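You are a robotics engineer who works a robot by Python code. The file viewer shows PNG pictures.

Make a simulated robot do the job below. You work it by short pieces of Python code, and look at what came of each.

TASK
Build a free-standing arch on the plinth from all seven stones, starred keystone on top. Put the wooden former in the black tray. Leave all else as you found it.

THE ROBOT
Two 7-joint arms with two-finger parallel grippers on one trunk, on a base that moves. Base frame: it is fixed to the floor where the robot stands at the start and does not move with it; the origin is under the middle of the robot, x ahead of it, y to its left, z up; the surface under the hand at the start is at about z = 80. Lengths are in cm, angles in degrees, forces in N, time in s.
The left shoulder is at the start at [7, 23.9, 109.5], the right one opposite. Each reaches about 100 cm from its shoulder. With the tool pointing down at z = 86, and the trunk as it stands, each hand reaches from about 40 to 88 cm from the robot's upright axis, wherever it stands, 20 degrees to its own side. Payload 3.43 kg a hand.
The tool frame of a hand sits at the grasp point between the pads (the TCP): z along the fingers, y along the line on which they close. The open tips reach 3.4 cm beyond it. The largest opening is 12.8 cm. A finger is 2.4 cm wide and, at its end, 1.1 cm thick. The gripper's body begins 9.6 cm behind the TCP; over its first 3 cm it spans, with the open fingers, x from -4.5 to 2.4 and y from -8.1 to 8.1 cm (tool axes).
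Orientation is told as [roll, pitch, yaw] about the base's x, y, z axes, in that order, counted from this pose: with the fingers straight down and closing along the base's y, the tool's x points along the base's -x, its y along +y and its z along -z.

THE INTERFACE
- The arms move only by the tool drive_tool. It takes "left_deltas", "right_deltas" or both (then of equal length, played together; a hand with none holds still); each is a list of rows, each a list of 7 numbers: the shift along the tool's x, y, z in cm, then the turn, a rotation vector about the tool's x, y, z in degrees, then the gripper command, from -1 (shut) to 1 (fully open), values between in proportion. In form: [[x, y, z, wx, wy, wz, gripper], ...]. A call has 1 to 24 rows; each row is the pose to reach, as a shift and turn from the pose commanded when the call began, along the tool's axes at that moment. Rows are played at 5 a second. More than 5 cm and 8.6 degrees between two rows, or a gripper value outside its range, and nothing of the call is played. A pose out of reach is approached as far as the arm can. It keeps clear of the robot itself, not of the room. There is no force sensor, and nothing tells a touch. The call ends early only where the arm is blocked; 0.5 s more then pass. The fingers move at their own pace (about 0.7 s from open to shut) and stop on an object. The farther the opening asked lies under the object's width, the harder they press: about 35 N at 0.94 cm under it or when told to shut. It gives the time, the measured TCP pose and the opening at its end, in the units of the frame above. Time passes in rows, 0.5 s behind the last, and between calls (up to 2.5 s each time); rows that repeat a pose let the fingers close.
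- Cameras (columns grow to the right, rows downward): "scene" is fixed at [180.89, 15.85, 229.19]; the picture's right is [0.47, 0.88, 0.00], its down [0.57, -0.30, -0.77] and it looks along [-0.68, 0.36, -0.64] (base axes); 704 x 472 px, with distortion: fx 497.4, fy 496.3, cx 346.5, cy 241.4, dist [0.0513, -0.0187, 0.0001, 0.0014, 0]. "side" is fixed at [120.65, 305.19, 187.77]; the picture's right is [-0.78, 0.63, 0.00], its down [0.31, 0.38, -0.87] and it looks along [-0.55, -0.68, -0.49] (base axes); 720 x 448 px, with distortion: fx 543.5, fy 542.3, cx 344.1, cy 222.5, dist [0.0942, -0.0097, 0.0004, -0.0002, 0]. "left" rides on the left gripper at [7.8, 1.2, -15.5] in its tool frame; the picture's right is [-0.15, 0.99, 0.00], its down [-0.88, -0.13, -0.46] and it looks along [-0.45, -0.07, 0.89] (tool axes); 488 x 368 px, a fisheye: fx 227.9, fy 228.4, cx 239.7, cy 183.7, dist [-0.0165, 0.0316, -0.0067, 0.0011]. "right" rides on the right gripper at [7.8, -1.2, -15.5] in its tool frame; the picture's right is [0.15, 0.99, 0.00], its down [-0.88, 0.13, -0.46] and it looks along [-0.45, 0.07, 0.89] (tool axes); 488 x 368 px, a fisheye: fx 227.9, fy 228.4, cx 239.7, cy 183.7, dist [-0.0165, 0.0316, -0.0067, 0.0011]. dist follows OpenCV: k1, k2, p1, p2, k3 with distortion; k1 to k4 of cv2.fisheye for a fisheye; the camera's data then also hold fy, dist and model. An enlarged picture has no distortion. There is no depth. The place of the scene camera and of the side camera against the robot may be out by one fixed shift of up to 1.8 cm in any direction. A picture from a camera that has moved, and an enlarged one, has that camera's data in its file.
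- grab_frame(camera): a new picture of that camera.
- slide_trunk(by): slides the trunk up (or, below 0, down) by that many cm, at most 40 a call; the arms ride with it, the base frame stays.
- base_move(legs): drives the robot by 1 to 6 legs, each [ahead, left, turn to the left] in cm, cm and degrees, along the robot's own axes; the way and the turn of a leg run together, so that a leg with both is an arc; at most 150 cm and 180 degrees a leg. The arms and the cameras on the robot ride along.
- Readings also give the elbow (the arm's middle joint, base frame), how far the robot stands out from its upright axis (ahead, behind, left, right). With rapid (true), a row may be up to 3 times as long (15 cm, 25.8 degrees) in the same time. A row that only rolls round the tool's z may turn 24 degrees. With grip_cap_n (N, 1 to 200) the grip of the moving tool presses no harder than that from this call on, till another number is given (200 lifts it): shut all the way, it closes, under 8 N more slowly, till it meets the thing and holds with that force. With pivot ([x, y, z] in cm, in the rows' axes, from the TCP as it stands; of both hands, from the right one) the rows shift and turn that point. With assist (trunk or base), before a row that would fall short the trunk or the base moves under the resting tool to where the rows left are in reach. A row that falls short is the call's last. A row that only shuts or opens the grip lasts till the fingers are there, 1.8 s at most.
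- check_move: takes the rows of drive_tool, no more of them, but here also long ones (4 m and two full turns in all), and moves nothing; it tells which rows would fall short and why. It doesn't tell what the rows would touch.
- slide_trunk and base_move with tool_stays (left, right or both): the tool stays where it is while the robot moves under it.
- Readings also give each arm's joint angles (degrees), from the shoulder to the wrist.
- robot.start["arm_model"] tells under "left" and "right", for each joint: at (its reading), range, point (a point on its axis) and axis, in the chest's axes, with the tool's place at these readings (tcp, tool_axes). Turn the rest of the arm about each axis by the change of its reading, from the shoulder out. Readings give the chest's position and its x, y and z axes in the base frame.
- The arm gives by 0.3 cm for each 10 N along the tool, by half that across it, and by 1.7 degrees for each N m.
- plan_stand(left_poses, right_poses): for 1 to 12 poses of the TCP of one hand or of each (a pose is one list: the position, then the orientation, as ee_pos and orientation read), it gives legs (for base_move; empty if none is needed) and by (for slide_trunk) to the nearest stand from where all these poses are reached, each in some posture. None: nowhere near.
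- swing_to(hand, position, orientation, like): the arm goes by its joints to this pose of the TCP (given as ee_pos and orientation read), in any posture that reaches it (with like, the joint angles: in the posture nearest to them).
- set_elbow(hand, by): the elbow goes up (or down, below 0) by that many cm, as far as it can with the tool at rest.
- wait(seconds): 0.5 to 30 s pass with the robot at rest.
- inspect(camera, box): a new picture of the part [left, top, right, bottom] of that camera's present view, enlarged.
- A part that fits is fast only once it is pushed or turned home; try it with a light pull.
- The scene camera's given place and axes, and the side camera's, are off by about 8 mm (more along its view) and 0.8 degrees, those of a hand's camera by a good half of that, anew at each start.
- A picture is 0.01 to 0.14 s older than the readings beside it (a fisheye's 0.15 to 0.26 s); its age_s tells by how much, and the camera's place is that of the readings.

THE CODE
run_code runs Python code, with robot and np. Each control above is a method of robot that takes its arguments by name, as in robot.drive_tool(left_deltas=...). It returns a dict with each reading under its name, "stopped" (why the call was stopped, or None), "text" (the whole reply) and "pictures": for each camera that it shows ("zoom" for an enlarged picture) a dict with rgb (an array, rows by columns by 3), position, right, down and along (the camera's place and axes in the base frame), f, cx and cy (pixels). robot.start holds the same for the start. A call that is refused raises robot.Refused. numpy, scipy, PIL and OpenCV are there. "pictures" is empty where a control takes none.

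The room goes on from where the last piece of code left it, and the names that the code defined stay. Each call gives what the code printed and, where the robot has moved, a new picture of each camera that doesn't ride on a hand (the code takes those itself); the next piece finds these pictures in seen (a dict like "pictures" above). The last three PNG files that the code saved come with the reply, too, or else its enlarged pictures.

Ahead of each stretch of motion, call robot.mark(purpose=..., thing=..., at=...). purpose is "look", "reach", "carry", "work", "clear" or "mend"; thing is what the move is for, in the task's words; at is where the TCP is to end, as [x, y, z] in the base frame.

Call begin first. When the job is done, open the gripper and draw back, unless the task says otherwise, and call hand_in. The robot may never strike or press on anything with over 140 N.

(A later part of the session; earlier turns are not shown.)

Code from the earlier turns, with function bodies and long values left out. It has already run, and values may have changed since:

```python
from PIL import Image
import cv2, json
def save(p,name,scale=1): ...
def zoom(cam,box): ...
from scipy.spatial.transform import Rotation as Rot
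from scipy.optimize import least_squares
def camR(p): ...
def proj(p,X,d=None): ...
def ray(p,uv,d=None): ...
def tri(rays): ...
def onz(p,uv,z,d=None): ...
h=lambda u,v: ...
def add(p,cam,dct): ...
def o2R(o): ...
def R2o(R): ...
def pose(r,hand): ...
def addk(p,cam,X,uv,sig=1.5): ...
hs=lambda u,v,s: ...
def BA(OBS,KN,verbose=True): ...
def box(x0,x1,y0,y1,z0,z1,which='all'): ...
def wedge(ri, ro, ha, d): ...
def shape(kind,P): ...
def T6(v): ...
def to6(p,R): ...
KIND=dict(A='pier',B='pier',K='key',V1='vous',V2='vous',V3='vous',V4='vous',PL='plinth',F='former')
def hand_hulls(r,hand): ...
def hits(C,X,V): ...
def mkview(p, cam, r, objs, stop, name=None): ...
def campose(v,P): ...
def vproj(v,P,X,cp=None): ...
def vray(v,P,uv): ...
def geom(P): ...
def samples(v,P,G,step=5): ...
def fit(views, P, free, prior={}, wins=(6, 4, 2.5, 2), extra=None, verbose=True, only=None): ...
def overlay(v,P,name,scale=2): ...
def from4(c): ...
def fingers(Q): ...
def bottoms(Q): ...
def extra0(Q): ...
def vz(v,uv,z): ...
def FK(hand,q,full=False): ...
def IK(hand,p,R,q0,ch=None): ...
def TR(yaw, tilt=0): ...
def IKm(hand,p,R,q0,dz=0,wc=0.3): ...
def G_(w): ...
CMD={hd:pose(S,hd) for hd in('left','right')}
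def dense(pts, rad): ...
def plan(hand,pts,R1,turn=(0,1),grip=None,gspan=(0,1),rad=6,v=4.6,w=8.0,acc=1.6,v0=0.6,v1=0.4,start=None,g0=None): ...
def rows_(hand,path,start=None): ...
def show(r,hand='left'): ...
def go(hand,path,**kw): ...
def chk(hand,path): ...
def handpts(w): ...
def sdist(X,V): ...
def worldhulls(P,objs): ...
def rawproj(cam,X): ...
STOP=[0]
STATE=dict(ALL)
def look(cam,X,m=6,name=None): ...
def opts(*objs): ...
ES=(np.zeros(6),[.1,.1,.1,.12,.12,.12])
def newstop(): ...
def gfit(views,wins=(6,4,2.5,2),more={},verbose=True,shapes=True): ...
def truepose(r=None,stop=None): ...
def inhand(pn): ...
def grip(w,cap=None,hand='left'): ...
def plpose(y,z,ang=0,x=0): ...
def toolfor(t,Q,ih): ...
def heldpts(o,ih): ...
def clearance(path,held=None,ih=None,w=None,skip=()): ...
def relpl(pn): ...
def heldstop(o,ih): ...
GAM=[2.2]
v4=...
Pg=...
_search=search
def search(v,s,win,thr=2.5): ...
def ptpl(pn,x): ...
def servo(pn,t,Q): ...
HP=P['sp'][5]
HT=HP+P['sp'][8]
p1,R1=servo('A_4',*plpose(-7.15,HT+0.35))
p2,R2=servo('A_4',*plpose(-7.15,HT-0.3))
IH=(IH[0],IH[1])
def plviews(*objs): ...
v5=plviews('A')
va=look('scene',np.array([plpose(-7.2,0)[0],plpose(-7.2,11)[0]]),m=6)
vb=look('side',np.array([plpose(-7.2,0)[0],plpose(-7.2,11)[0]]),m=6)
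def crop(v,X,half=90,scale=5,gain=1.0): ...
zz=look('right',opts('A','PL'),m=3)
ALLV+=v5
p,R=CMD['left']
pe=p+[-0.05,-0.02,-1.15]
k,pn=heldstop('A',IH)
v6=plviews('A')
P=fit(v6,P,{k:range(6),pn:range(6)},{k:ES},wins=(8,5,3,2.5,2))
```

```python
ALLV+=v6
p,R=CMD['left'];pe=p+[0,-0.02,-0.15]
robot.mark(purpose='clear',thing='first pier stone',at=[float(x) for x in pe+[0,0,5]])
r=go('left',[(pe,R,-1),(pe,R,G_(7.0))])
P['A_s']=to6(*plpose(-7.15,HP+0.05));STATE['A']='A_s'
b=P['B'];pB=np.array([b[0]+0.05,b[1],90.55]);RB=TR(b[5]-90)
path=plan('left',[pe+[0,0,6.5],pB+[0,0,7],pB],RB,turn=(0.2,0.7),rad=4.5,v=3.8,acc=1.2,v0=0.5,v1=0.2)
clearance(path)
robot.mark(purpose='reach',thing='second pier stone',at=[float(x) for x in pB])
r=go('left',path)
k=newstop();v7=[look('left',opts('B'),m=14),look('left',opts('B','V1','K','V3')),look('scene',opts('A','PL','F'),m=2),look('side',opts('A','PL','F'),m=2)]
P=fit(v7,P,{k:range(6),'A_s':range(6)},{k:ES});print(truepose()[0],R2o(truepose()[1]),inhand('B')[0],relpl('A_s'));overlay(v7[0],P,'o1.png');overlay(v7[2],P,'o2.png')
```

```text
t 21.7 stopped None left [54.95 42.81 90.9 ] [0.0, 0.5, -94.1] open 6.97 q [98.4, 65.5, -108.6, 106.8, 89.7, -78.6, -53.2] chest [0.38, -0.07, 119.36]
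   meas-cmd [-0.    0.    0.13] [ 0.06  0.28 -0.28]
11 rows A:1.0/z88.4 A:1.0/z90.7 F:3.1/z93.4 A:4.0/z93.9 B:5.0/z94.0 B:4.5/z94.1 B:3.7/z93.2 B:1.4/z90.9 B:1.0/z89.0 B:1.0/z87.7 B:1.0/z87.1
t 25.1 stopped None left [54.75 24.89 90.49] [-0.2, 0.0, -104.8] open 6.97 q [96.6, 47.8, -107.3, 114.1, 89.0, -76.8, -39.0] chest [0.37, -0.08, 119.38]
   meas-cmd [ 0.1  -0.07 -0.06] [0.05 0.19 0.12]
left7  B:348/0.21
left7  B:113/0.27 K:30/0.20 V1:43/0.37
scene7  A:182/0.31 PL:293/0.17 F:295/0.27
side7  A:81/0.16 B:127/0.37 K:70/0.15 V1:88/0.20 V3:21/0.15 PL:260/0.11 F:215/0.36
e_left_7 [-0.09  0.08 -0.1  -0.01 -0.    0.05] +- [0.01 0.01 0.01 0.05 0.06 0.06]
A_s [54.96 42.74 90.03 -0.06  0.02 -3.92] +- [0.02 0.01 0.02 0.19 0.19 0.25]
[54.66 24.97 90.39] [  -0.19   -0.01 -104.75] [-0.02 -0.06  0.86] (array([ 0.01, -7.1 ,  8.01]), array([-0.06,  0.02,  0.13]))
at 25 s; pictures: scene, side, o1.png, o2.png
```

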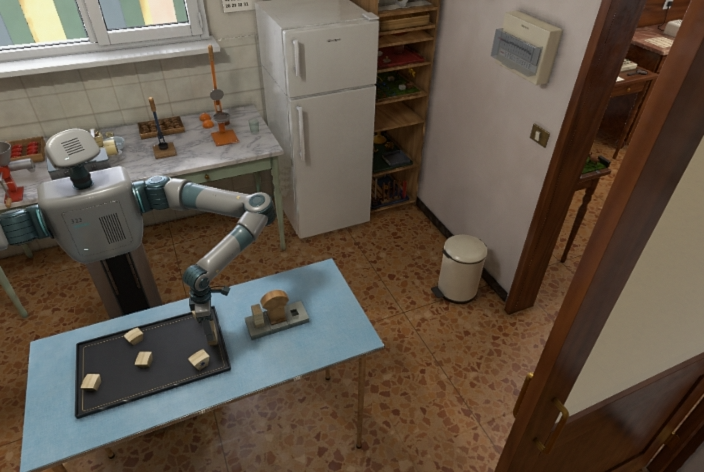

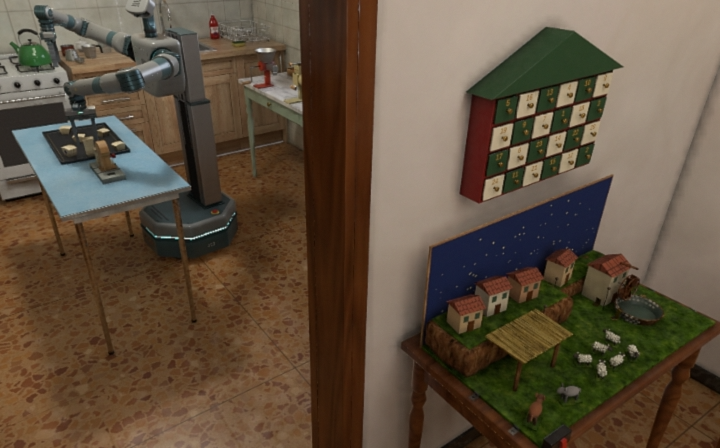

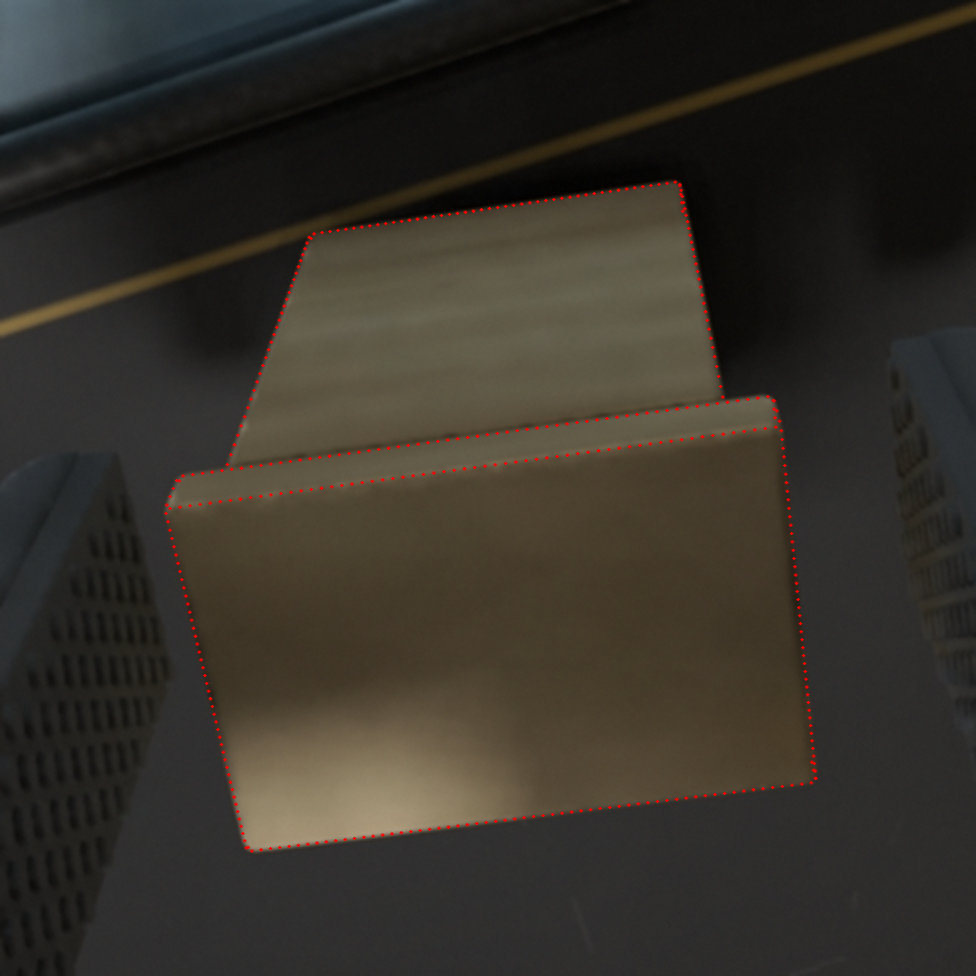

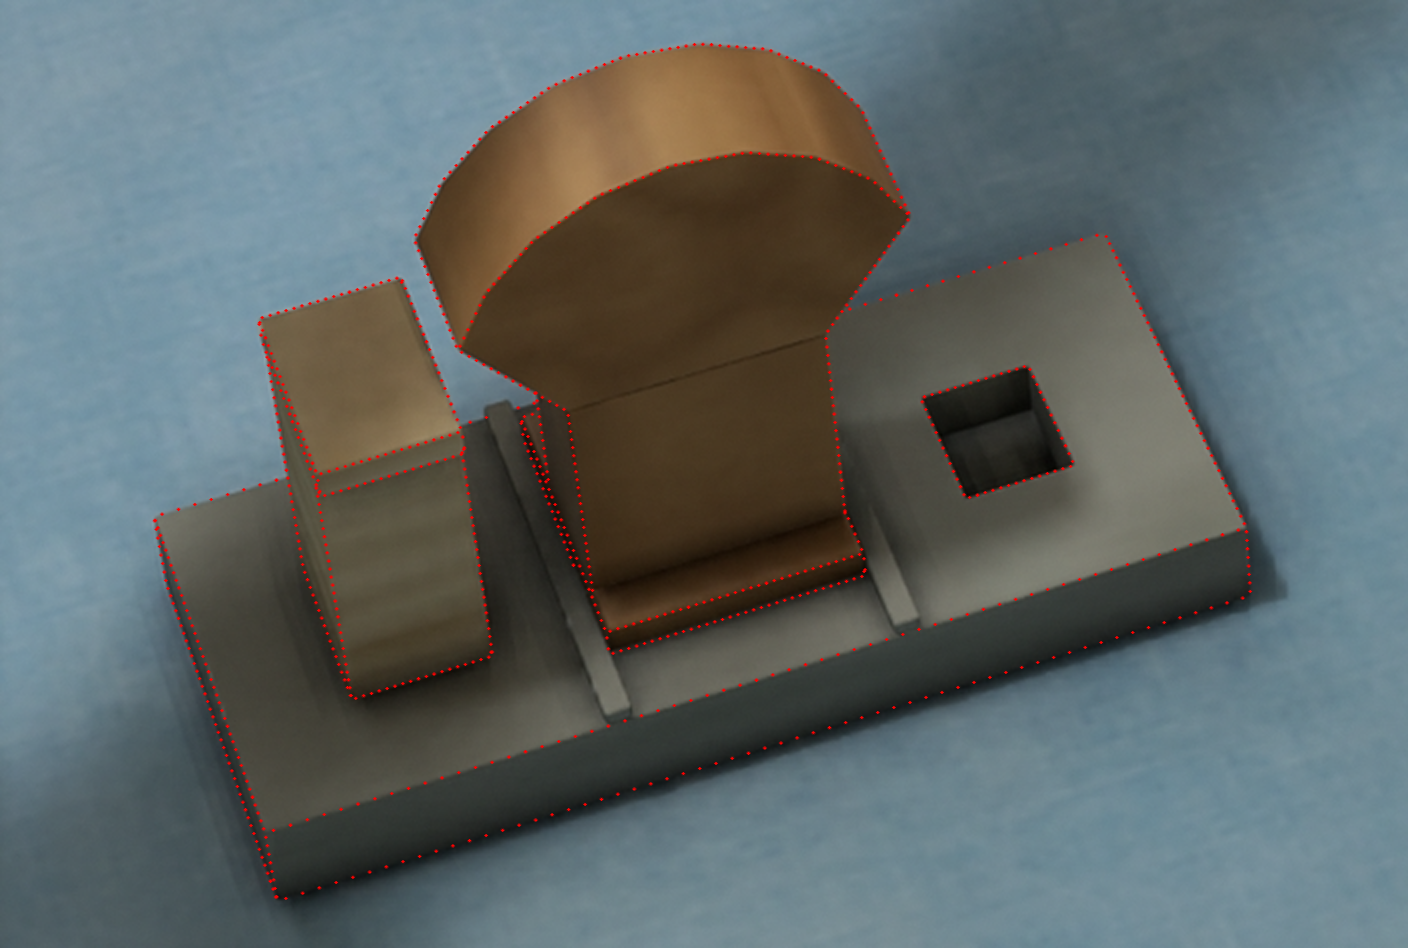

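```python
ALLV+=v7
r=grip(0,cap=20)
k=newstop();pn='B_%d'%STOP[0];P[pn]=P['B'].copy();STATE['B']=pn
v8=[look('left',opts('B'),m=14),look('left',opts('B','V1','K','V3')),look('scene',opts('B','K','V1')),look('side',opts('B','K','V1'))]
P=fit(v8,P,{k:range(6),pn:range(6)},{k:ES});IH=inhand(pn);print(truepose()[0],R2o(truepose()[1]),IH[0],Rot.from_matrix(IH[1]).as_euler('xyz',degrees=True))
t,Q=plpose(7.15+0.1,8.0+1.3+0.7);pT,RT=toolfor(t,Q,IH);print(pT,R2o(RT))
p0=CMD['left'][0]
path=plan('left',[p0+[0,0,8],[55,42,108],[56,59.5,108.5],[pT[0]+.05,pT[1]+1.0,pT[2]+4],pT],RT,turn=(0.1,0.6),rad=[6,6,4,2],v=4.2,acc=1.0,v0=0.4,v1=0.2)
clearance(path,'B',IH,w=5);chk('left',path)
```

```text
t 26.5 stopped None left [54.69 24.92 90.66] [-0.1, 0.0, -104.8] open 5.0 q [96.6, 47.8, -107.2, 114.2, 88.9, -76.8, -38.9] chest [0.34, -0.09, 119.39]
   meas-cmd [ 0.04 -0.04  0.11] [0.03 0.1  0.12]
left8  B:279/0.17
left8  B:92/0.27 K:43/0.12 V1:54/0.50
scene8  A:88/0.58 B:99/0.21 K:90/0.32 V3:47/0.07 PL:80/0.53
side8  A:85/0.29 B:154/0.14 K:117/0.34 V1:98/0.31 V2:91/0.23 V3:58/0.23 V4:93/0.17 PL:67/0.47 F:211/0.45
e_left_8 [-0.04  0.05 -0.1   0.04 -0.12 -0.06] +- [0.01 0.02 0.02 0.09 0.08 0.07]
B_8 [ 54.71  24.91  89.56   0.16   0.64 -14.79] +- [0.01 0.01 0.01 0.1  0.11 0.11]
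[54.65 24.97 90.56] [   0.      0.06 -104.86] [-0.05  0.07  1.  ] [-179.91   -0.64   89.94]
[55.88 57.12 93.02] [  0.64  -0.09 -94.11]
19 rows K:2.5/z81.2 K:2.5/z83.0 K:3.3/z85.8 K:6.0/z89.0 A:8.6/z91.4 A:5.1/z93.4 A:5.4/z95.4 F:4.4/z96.9 F:2.9/z97.8 F:2.5/z98.0 F:3.1/z98.1 F:4.8/z97.7 F:3.6/z94.2 F:1.9/z90.8 F:1.7/z88.1 F:1.4/z85.9 F:1.2/z84.3 F:0.5/z83.3 F:0.5/z82.8
19 rows: every row is in reach
at 26 s; pictures: scene, side, 078_zoom.png, 079_zoom.png, 080_zoom.png
```

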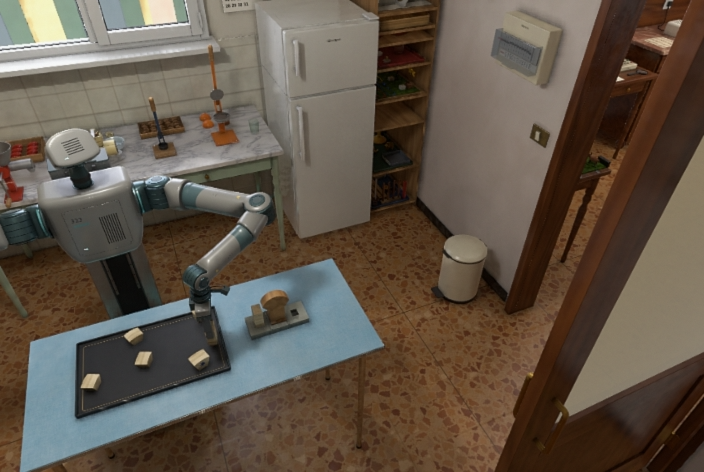

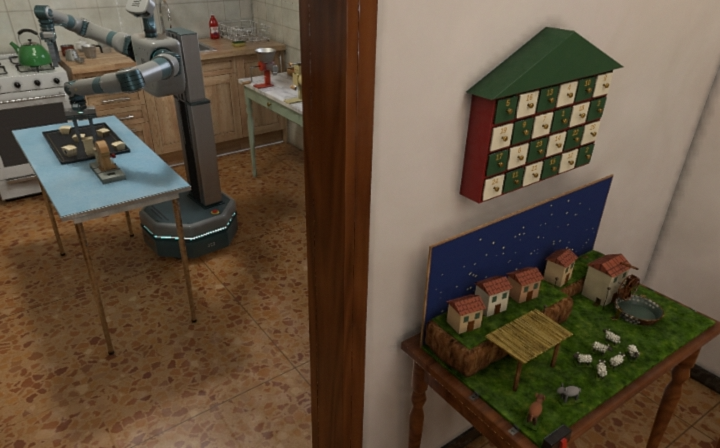

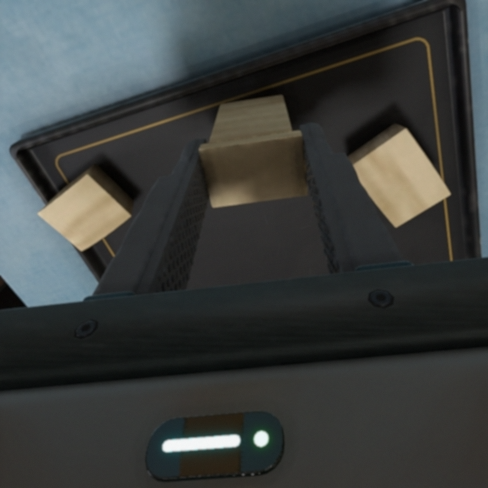

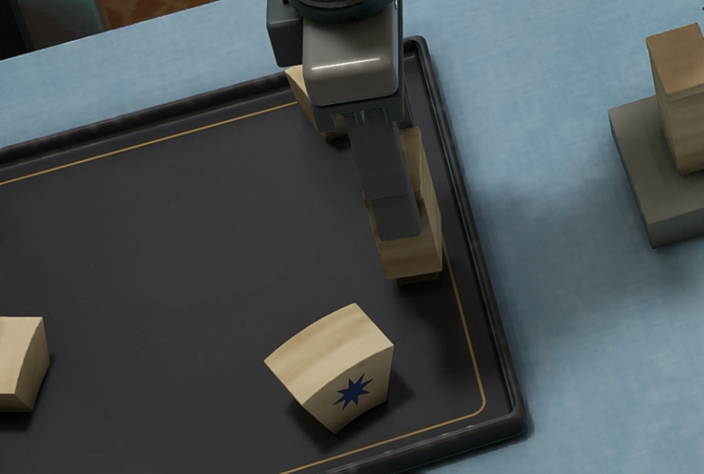

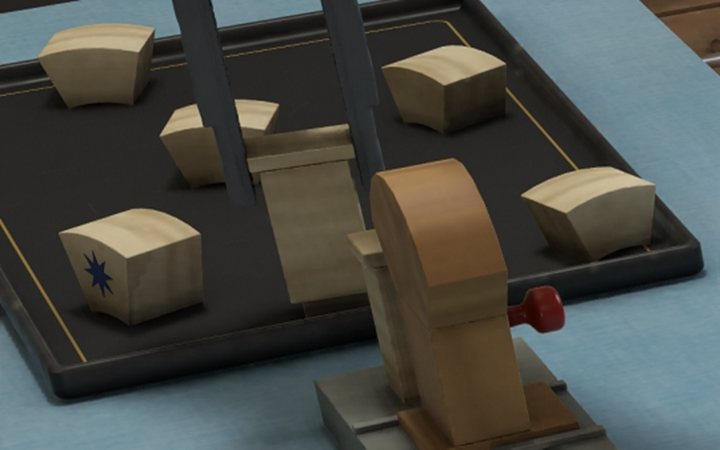

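```python
ALLV+=v8
robot.mark(purpose='carry',thing='second pier stone',at=[float(x) for x in pT])
r=go('left',path)
k,pn=heldstop('B',IH);v9=plviews('B')
P=fit(v9,P,{k:range(6),pn:range(6)},{k:ES},wins=(10,6,4,2.5,2));print(truepose()[0],R2o(truepose()[1]));print(inhand(pn)[0],relpl(pn),ptpl(pn,[0,0,-HT]))
def shift(v):
    G=geom(P);A=[];b=[]
    for s in samples(v,P,G):
        m=search(v,s,2.5);t,R=T6(P[m['pn']]);E=G[KIND[m['o']]][1][m['ei']];X=(E[:,0]+(E[:,1]-E[:,0])*m['ts'][:,None])@R.T+t
        if len(X): A.append(m['nr']);b.append(((m['m']-vproj(v,P,X))*m['nr']).sum(1))
    A=np.concatenate(A);b=np.concatenate(b);return least_squares(lambda x:A@x-b,[0,0],loss='soft_l1',f_scale=.3).x
for v in ALLV+v9:
    if v['cam'] in('scene','side'): print(v['name'],v['p']['f'],shift(v))
overlay(v9[1],P,'o1.png');overlay(v9[2],P,'o2.png');overlay(v9[3],P,'o3.png')
```

```text
t 31.3 stopped None left [55.73 57.11 93.12] [0.7, 0.0, -93.9] open 5.0 q [99.1, 73.2, -106.2, 91.2, 92.3, -81.6, -76.5] chest [0.33, 0.15, 119.65]
   meas-cmd [-0.15 -0.01  0.1 ] [ 0.09 -0.06  0.21]
left9  B:289/0.22 PL:59/0.12 F:76/1.16
left9  B:133/0.31 PL:126/1.07 F:56/0.52
scene9  A:185/0.36 B:115/0.37 PL:263/0.22 F:291/0.19
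side9  A:70/0.13 B:187/0.16 K:70/0.13 V1:47/0.19 V3:38/0.17 PL:240/0.21 F:81/0.37
e_left_9 [-0.11  0.03 -0.02  0.01 -0.16  0.02] +- [0.01 0.01 0.02 0.07 0.06 0.07]
B_9 [55.83 57.19 92.1   0.15  0.08 -4.04] +- [0.01 0.01 0.01 0.08 0.09 0.11]
[55.62 57.14 93.1 ] [  0.86   0.02 -93.88]
[0.06 0.19 1.  ] (array([-0.14,  7.37, 10.07]), array([0.15, 0.08, 0.  ])) [-0.15  7.39  0.86]
zs 3923.5 [-0.11 -0.02]
zs2 3026.2 [-0.16 -0.06]
zs3 3032.6 [ 0.13 -0.14]
zd 4261.7 [-0.05 -0.33]
zd2 5125.6 [-0.17  0.06]
scene1 3067.7 [0.06 0.05]
scene3 3067.7 [0.07 0.05]
side3 5342.9 [-0.09 -0.09]
scene4 4207.0 [ 0.06 -0.02]
side4 5039.8 [0.15 0.  ]
scene4 7135.4 [ 0.1  -0.02]
side4 7096.1 [0.24 0.28]
scene5 4207.0 [0.14 0.02]
side5 5039.8 [0.19 0.04]
scene6 4207.0 [ 0.13 -0.  ]
side6 5039.8 [0.2  0.03]
scene7 4207.0 [ 0.05 -0.06]
side7 5039.8 [ 0.1  -0.09]
scene8 3071.0 [-0.33 -0.2 ]
side8 5348.9 [ 0.19 -0.29]
scene9 4129.4 [-0.15 -0.1 ]
side9 5039.8 [0.08 0.02]
at 31 s; pictures: scene, side, o1.png, o2.png, o3.png
```

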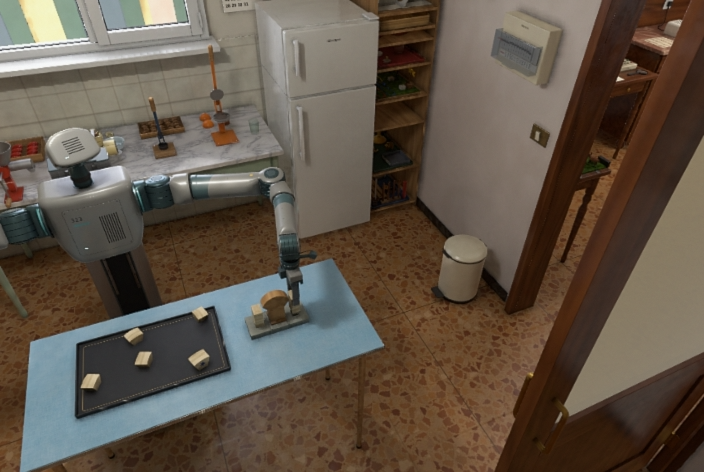

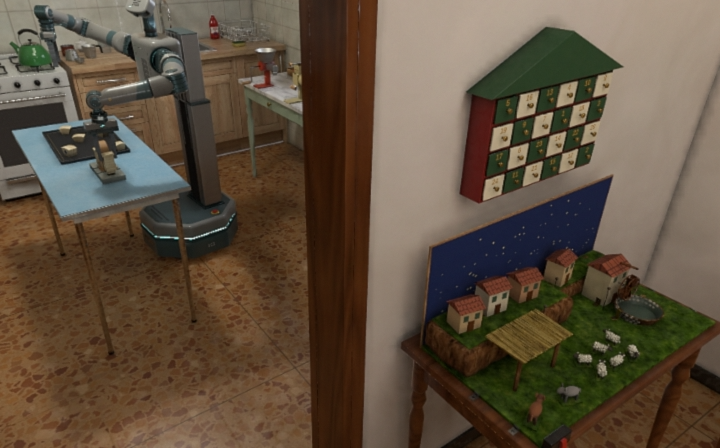

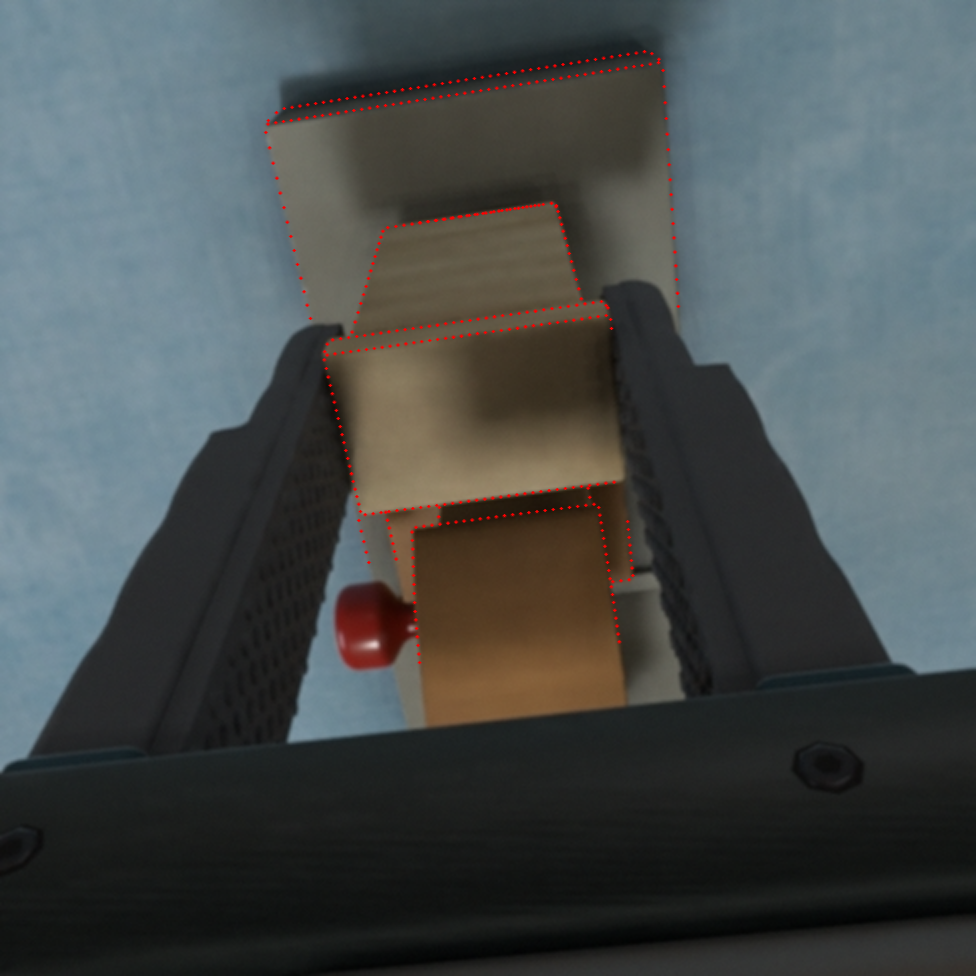

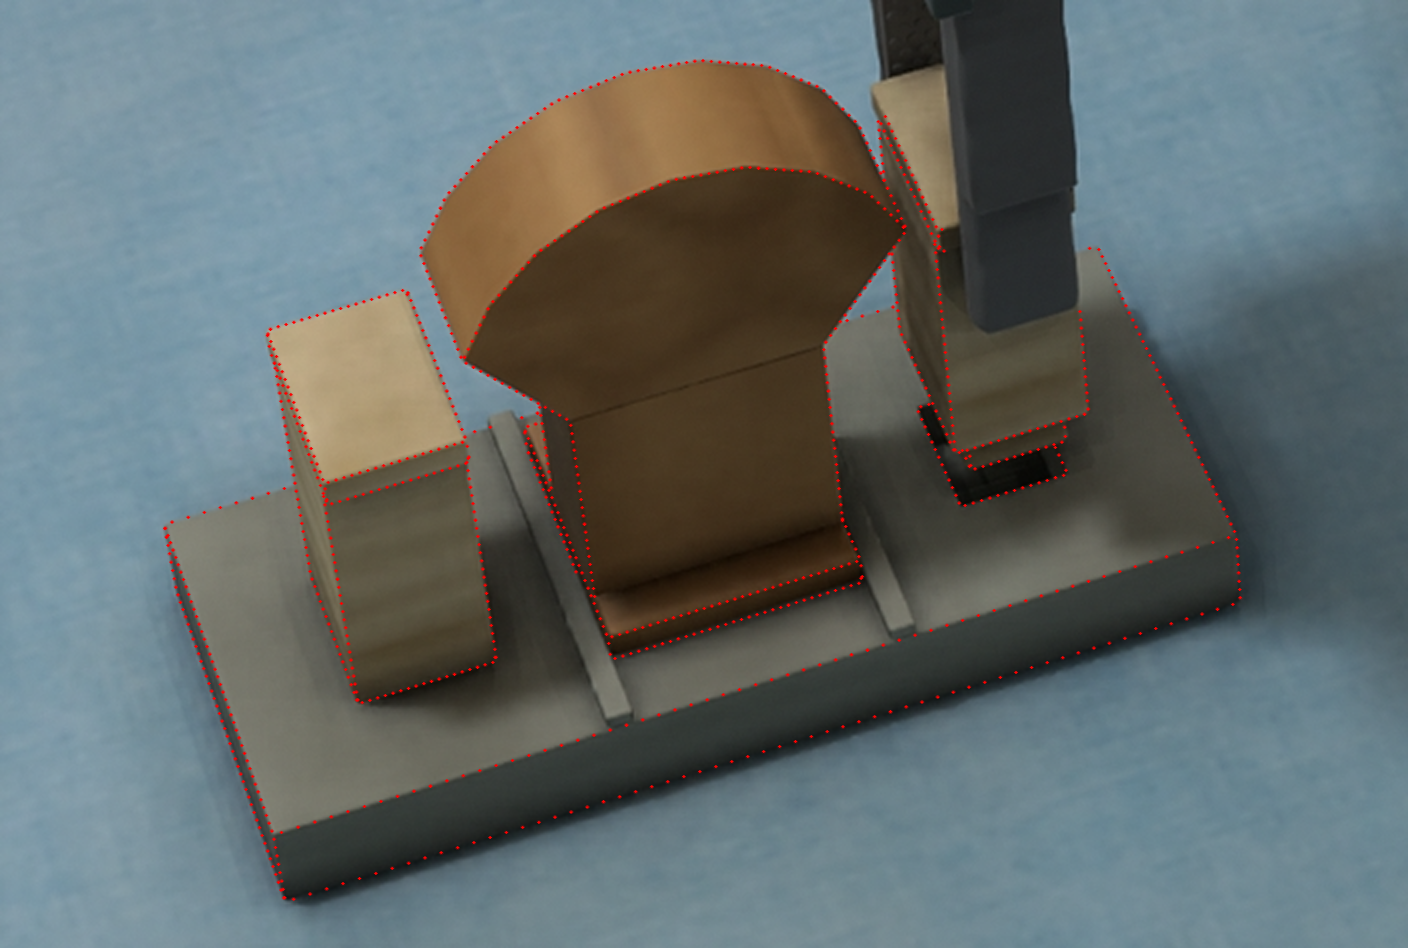

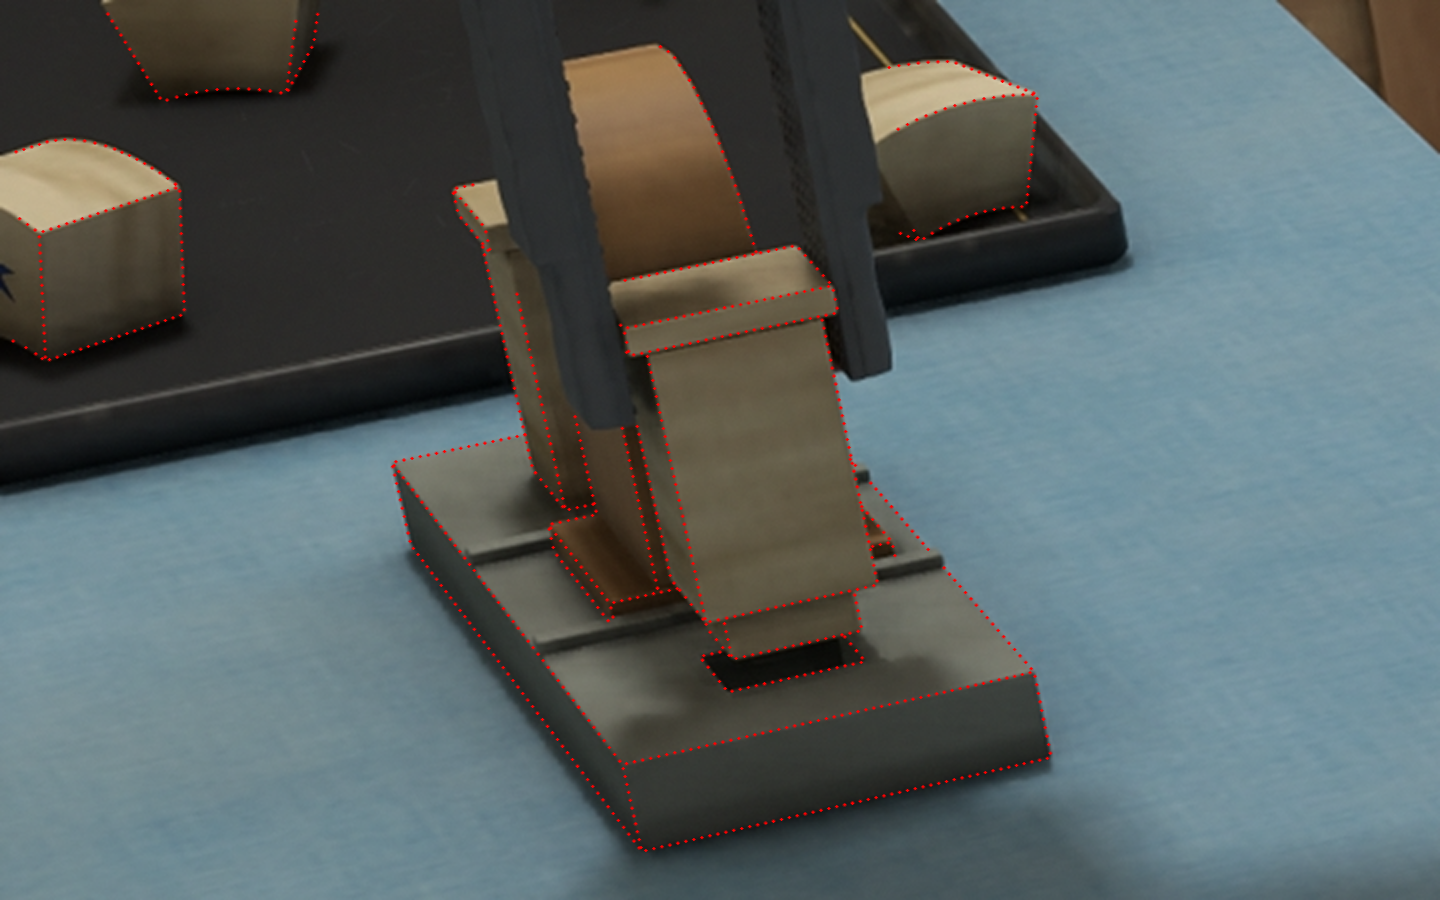

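```python
v9b=plviews('B')
print([v['p'].get('age_s') for v in v9b],[v['p']['position'] for v in (v9[0],v9b[0])])
for a,b in zip(v9,v9b): print(a['name'],a['p']['f'],b['p']['f'],shift(a),shift(b))
pn2=pn+'b';P[pn2]=P[pn].copy()
for v in v9b: v['objs']['B']=pn2
Pf=fit(v9b[2:],P,{pn2:range(6)},{},wins=(3,2.5,2));P[pn2]=Pf[pn2];print('fixed only',relpl(pn2),ptpl(pn2,[0,0,-HT]))
Pk=P;P=fit(v9b[:2],P,{k:range(6),pn2:range(6)},{k:(np.zeros(6),[.3,.3,.3,.4,.4,.4])},wins=(6,4,2.5,2));print('hand only',inhand(pn2)[0],relpl(pn2),ptpl(pn2,[0,0,-HT]))
overlay(v9b[0],P,'o1.png');P=Pk
```

```text
[0.191, 0.191, 0.105, 0.098] [array([ 57.38,  64.9 , 108.66]), array([ 57.38,  64.9 , 108.66])]
left9 1102.9 1112.9 [0.02 0.07] [-0.16  0.01]
left9 514.4 514.4 [-0.05  0.47] [-0.06  0.46]
scene9 4129.4 4129.4 [-0.15 -0.1 ] [-0.15 -0.09]
side9 5039.8 5039.8 [0.08 0.02] [0.08 0.02]
scene9  A:185/0.37 B:115/0.20 PL:257/0.21 F:292/0.19
side9  A:70/0.13 B:188/0.17 K:70/0.12 V1:47/0.21 V3:38/0.17 PL:239/0.21 F:81/0.35
B_9b [55.83 57.18 92.1   0.08  0.09 -3.99] +- [0.02 0.01 0.01 0.15 0.16 0.25]
fixed only (array([-0.14,  7.36, 10.07]), array([0.08, 0.09, 0.05])) [-0.16  7.37  0.86]
left9  B:291/0.24 PL:60/0.21 F:74/0.52
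left9  B:134/0.27 PL:126/0.98 F:60/0.61
e_left_9 [-0.12  0.08 -0.01 -0.24 -0.23  0.1 ] +- [0.01 0.03 0.03 0.12 0.07 0.09]
B_9b [55.82 57.23 92.1  -0.09 -0.   -3.99] +- [0.01 0.03 0.04 0.13 0.12 0.14]
hand only [0.06 0.19 1.01] (array([-0.15,  7.41, 10.08]), array([-0.09, -0.  ,  0.05])) [-0.15  7.4   0.86]
at 31 s; pictures: o1.png
```

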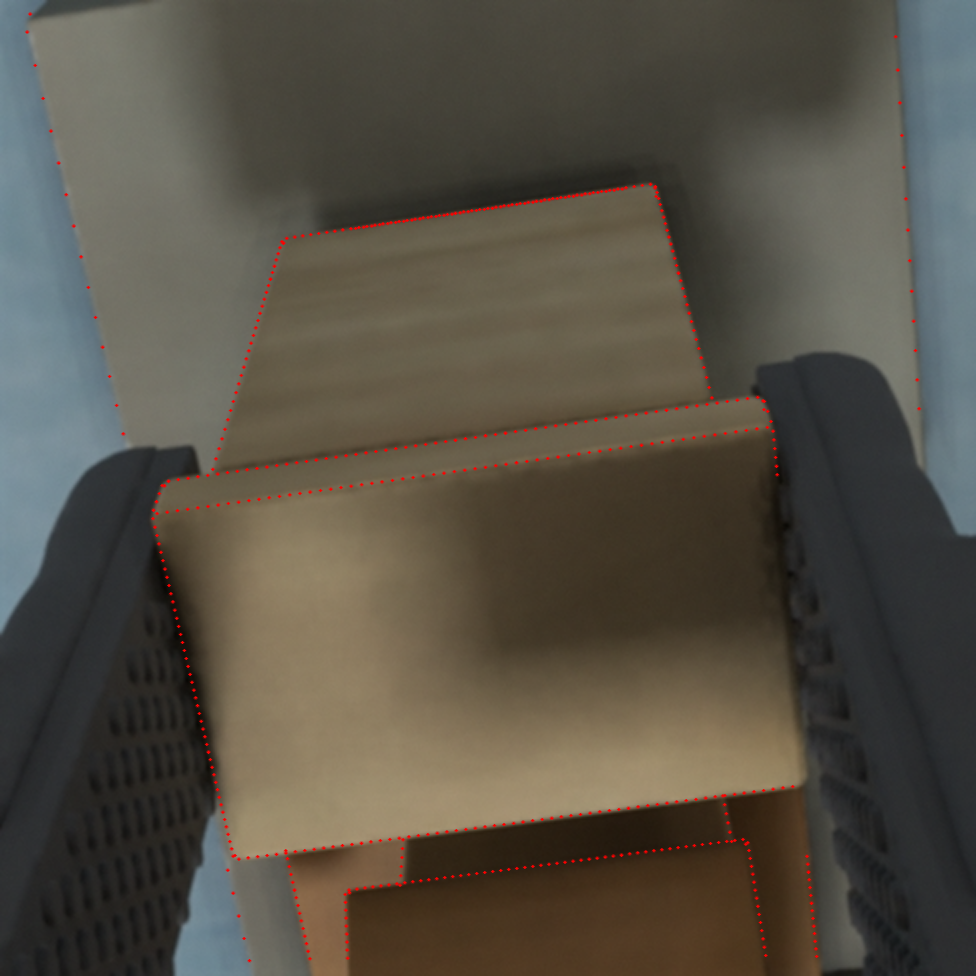

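```python
ALLV+=v9
p1,R1=servo(pn,*plpose(7.13,HT+0.45));p2,R2=servo(pn,*plpose(7.13,HT-0.35));print(CMD['left'][0],p1,p2,R2o(R2))
robot.mark(purpose='carry',thing='second pier stone',at=[float(x) for x in p2])
r=go('left',[(p1,R1,-1),((p1+p2)/2+[0,0,.1],R1,-1),(p2,R2,-1)])
k,pn=heldstop('B',IH);P[pn]=to6(*plpose(7.13,HT-0.2))
v10=plviews('B')
P=fit(v10,P,{k:range(6),pn:range(6)},{k:ES},wins=(8,5,3,2.5,2));print(truepose()[0],R2o(truepose()[1]));print(inhand(pn)[0],relpl(pn),ptpl(pn,[0,0,-HT]))
Image.fromarray(np.hstack([crop(v10[2],plpose(7.15,0.5,x=1)[0],70,4,1.6),crop(v10[3],plpose(7.15,0.5)[0],70,4,1.6)])).save('c1.png')
```

```text
[55.88 57.12 93.02] [56.01 56.87 92.61] [56.01 56.87 91.81] [  0.72  -0.24 -94.11]
t 32.5 stopped None left [56.06 56.8  92.03] [0.4, -0.1, -94.0] open 5.0 q [97.8, 72.6, -106.4, 90.8, 92.1, -80.4, -76.3] chest [0.32, 0.14, 119.65]
   meas-cmd [ 0.05 -0.07  0.22] [0.17 0.31 0.11]
left10  B:277/0.18 PL:58/0.28 F:92/0.51
left10  B:119/0.20 PL:120/0.33 F:68/0.35
scene10  A:190/0.26 B:88/0.23 PL:248/0.19 F:283/0.31
side10  A:47/0.17 B:165/0.14 K:70/0.13 V1:55/0.22 V3:32/0.14 PL:236/0.27 F:108/0.47
e_left_10 [-0.06 -0.06  0.03  0.05 -0.02 -0.03] +- [0.01 0.01 0.02 0.06 0.06 0.06]
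B_10 [56.03 56.87 90.93  0.19  0.19 -3.99] +- [0.01 0.01 0.01 0.07 0.1  0.11]
[56.   56.74 92.06] [  0.42  -0.04 -94.03]
[0.14 0.01 1.13] (array([0.09, 7.07, 8.91]), array([0.19, 0.19, 0.05])) [ 0.06  7.1  -0.3 ]
at 33 s; pictures: scene, side, c1.png
```

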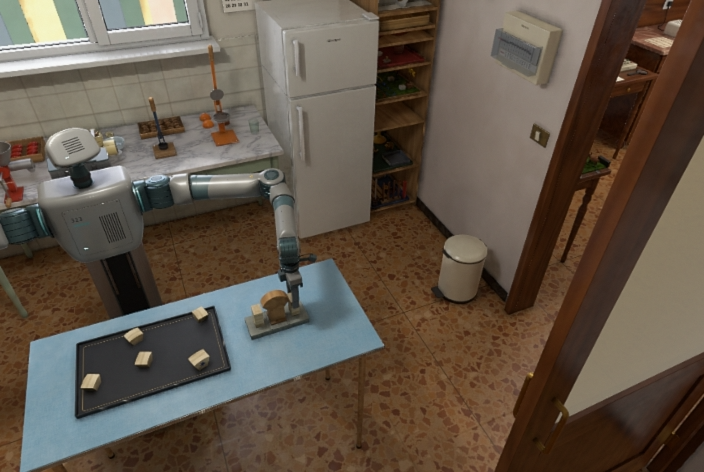

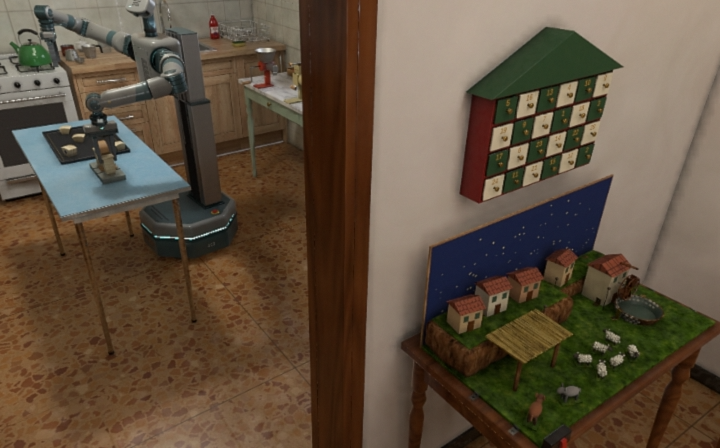

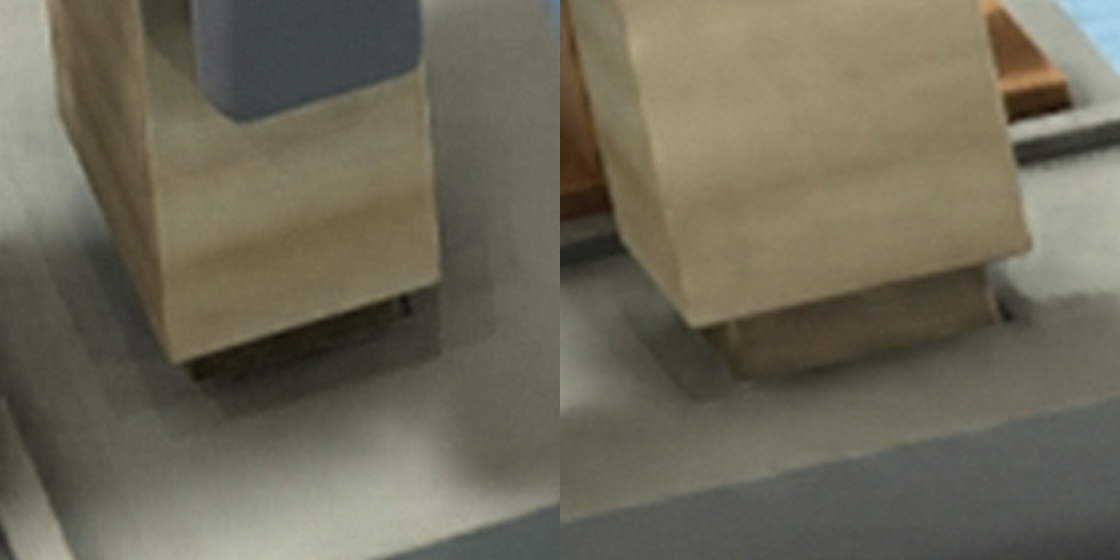

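```python
ALLV+=v10
p,R=CMD['left'];pe=p+[-0.05,0.05,-1.1]
robot.mark(purpose='carry',thing='second pier stone',at=[float(x) for x in pe])
r=go('left',[(p+[-0.05,0.05,-0.4],R,-1),(p+[-0.05,0.05,-0.85],R,-1),(pe,R,-1)])
k,pn=heldstop('B',IH);P[pn]=to6(*plpose(7.13,8.05))
v11=plviews('B')
P=fit(v11,P,{k:range(6),pn:range(6)},{k:ES},wins=(8,5,3,2.5,2));print(truepose()[0],R2o(truepose()[1]));print(inhand(pn)[0],relpl(pn),ptpl(pn,[0,0,-HT]))
def graspose(o,g,past=0.7,up=0.0,yawoff=-90):
    b=P[STATE[o]];R=TR(b[5]+yawoff,g);c=b[:3]+[0,0,up];return c+R[:,2]*(past-3.4),R
pG,RG=graspose('V1',-30);print(pG,R2o(RG))
path=plan('left',[pe+[0,0,10.5],[49,40,101.5],pG+[0.5,0,7],pG],RG,turn=(0.12,0.85),grip=G_(5.8),gspan=(0.3,0.7),g0=G_(7.0),rad=[5,8,4],v=4.2,acc=1.2,v0=0.5,v1=0.2)
clearance(path);chk('left',path)
```

```text
t 33.4 stopped None left [56.   56.96 91.05] [0.9, 0.0, -94.0] open 5.0 q [96.7, 72.8, -106.4, 90.9, 91.7, -78.9, -76.3] chest [0.29, 0.1, 119.67]
   meas-cmd [0.04 0.04 0.34] [ 0.23 -0.2   0.11]
left11  B:280/0.17 PL:21/0.84 F:93/0.46
left11  B:114/0.28 PL:108/0.61 F:65/0.45
scene11  A:187/0.28 B:85/0.23 PL:240/0.19 F:282/0.33
side11  A:40/0.16 B:156/0.16 K:69/0.14 V1:53/0.23 V3:27/0.13 PL:233/0.22 F:95/0.38
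e_left_11 [-0.09  0.   -0.01 -0.04 -0.04  0.04] +- [0.01 0.01 0.02 0.08 0.07 0.07]
B_11 [55.98 56.91 90.04  0.08 -0.11 -4.03] +- [0.01 0.01 0.01 0.09 0.1  0.11]
[55.91 56.96 91.04] [  0.94  -0.04 -93.96]
[-0.05  0.06  1.  ] (array([0.04, 7.1 , 8.01]), array([ 0.08, -0.11,  0.01])) [ 0.05  7.11 -1.2 ]
[42.11 24.33 84.61] [-0.   30.   13.21]
22 rows B:1.0/z88.3 B:1.0/z90.5 F:1.7/z93.8 F:2.6/z97.0 F:2.5/z97.6 F:2.1/z97.5 F:2.0/z97.4 F:2.2/z97.3 F:2.4/z97.1 F:2.9/z96.7 F:3.9/z96.2 F:5.1/z95.6 A:4.7/z94.7 A:4.7/z93.7 A:5.9/z92.6 A:7.2/z91.2 V1:6.0/z89.5 V1:3.4/z87.1 V1:0.9/z84.7 V1:0.8/z82.8 V1:0.8/z81.6 V1:0.8/z81.1
22 rows: every row is in reach
at 33 s; pictures: scene, side, 101_zoom.png, 102_zoom.png, 103_zoom.png
```

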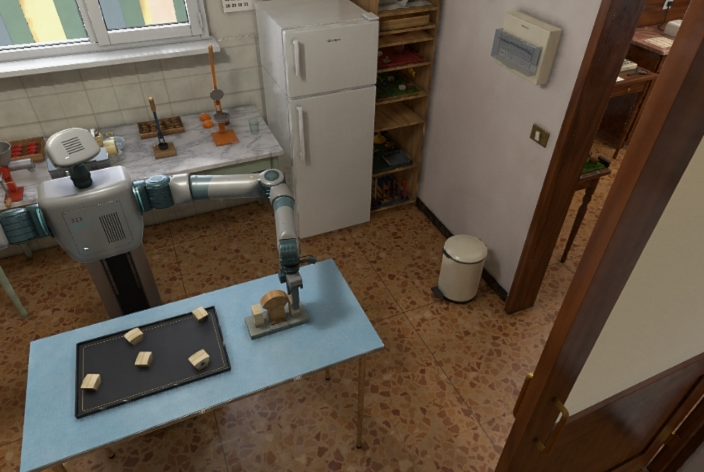

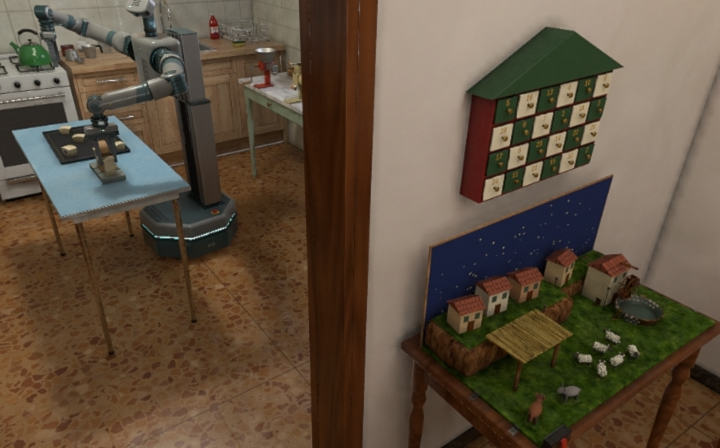

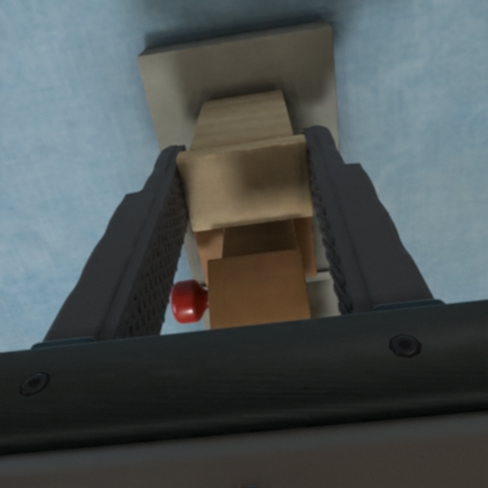

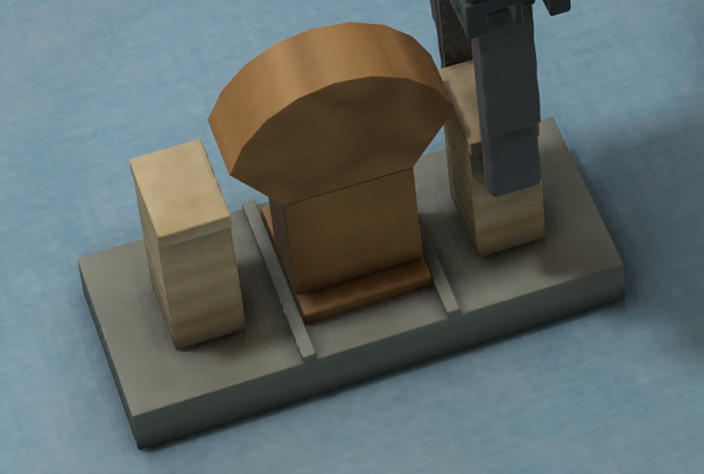

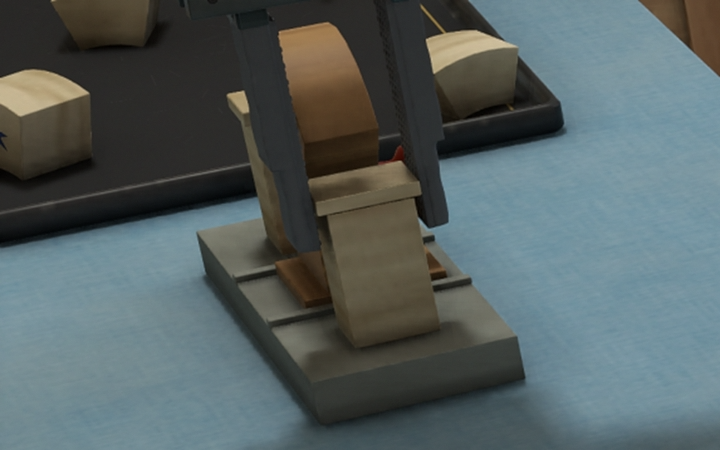

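```python
ALLV+=v11
robot.mark(purpose='clear',thing='second pier stone',at=[float(x) for x in pe+[0,0,8]])
r=grip(7.0)
P['B_s']=P[pn].copy();STATE['B']='B_s'
robot.mark(purpose='reach',thing='first wedge stone',at=[float(x) for x in pG])
r=go('left',path)
k=newstop();v12=[look('left',opts('V1'),m=25),look('scene',opts('A','B','PL','F'),m=2),look('side',opts('A','B','PL','F'),m=2),look('scene',opts('V1','K'),m=8)]
P=fit(v12,P,{k:range(6),'B_s':range(6)},{k:ES},wins=(10,6,4,2.5,2));print(truepose()[0],R2o(truepose()[1]),inhand('V1')[0],relpl('B_s'));overlay(v12[0],P,'o1.png');overlay(v12[1],P,'o2.png');overlay(v12[3],P,'o3.png')
```

```text
t 34.0 stopped None left [56.1  56.77 90.75] [0.8, -0.1, -94.1] open 6.96 q [96.4, 72.7, -106.5, 90.9, 91.7, -78.6, -76.3] chest [0.32, 0.13, 119.65]
   meas-cmd [ 0.14 -0.15  0.04] [ 0.14 -0.09  0.01]
t 39.4 stopped None left [42.18 24.28 84.84] [0.0, 30.0, 13.2] open 5.83 q [92.8, 47.9, -117.1, 112.7, 112.1, -74.6, 68.8] chest [0.33, -0.05, 119.32]
   meas-cmd [ 0.07 -0.05  0.23] [ 0.    0.   -0.01]
left12  V1:120/0.34
scene12  A:180/0.34 B:152/0.15 PL:238/0.23 F:293/0.28
side12  A:84/0.18 B:184/0.15 K:69/0.13 V1:58/0.24 V3:38/0.17 PL:231/0.17 F:171/0.40
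scene12  A:77/0.39 K:86/0.18 V1:16/0.13 V2:22/0.12 V3:66/0.19 PL:72/0.25
e_left_12 [ 0.06  0.03 -0.06  0.   -0.02  0.01] +- [0.02 0.01 0.03 0.12 0.12 0.1 ]
B_s [56.   56.91 90.03 -0.    0.01 -3.96] +- [0.01 0.01 0.01 0.16 0.14 0.23]
[42.24 24.31 84.78] [-0.   29.98 13.21] [0.02 0.05 2.91] (array([0.05, 7.11, 8.01]), array([-0.  ,  0.01,  0.08]))
at 39 s; pictures: scene, side, o1.png, o2.png, o3.png
```

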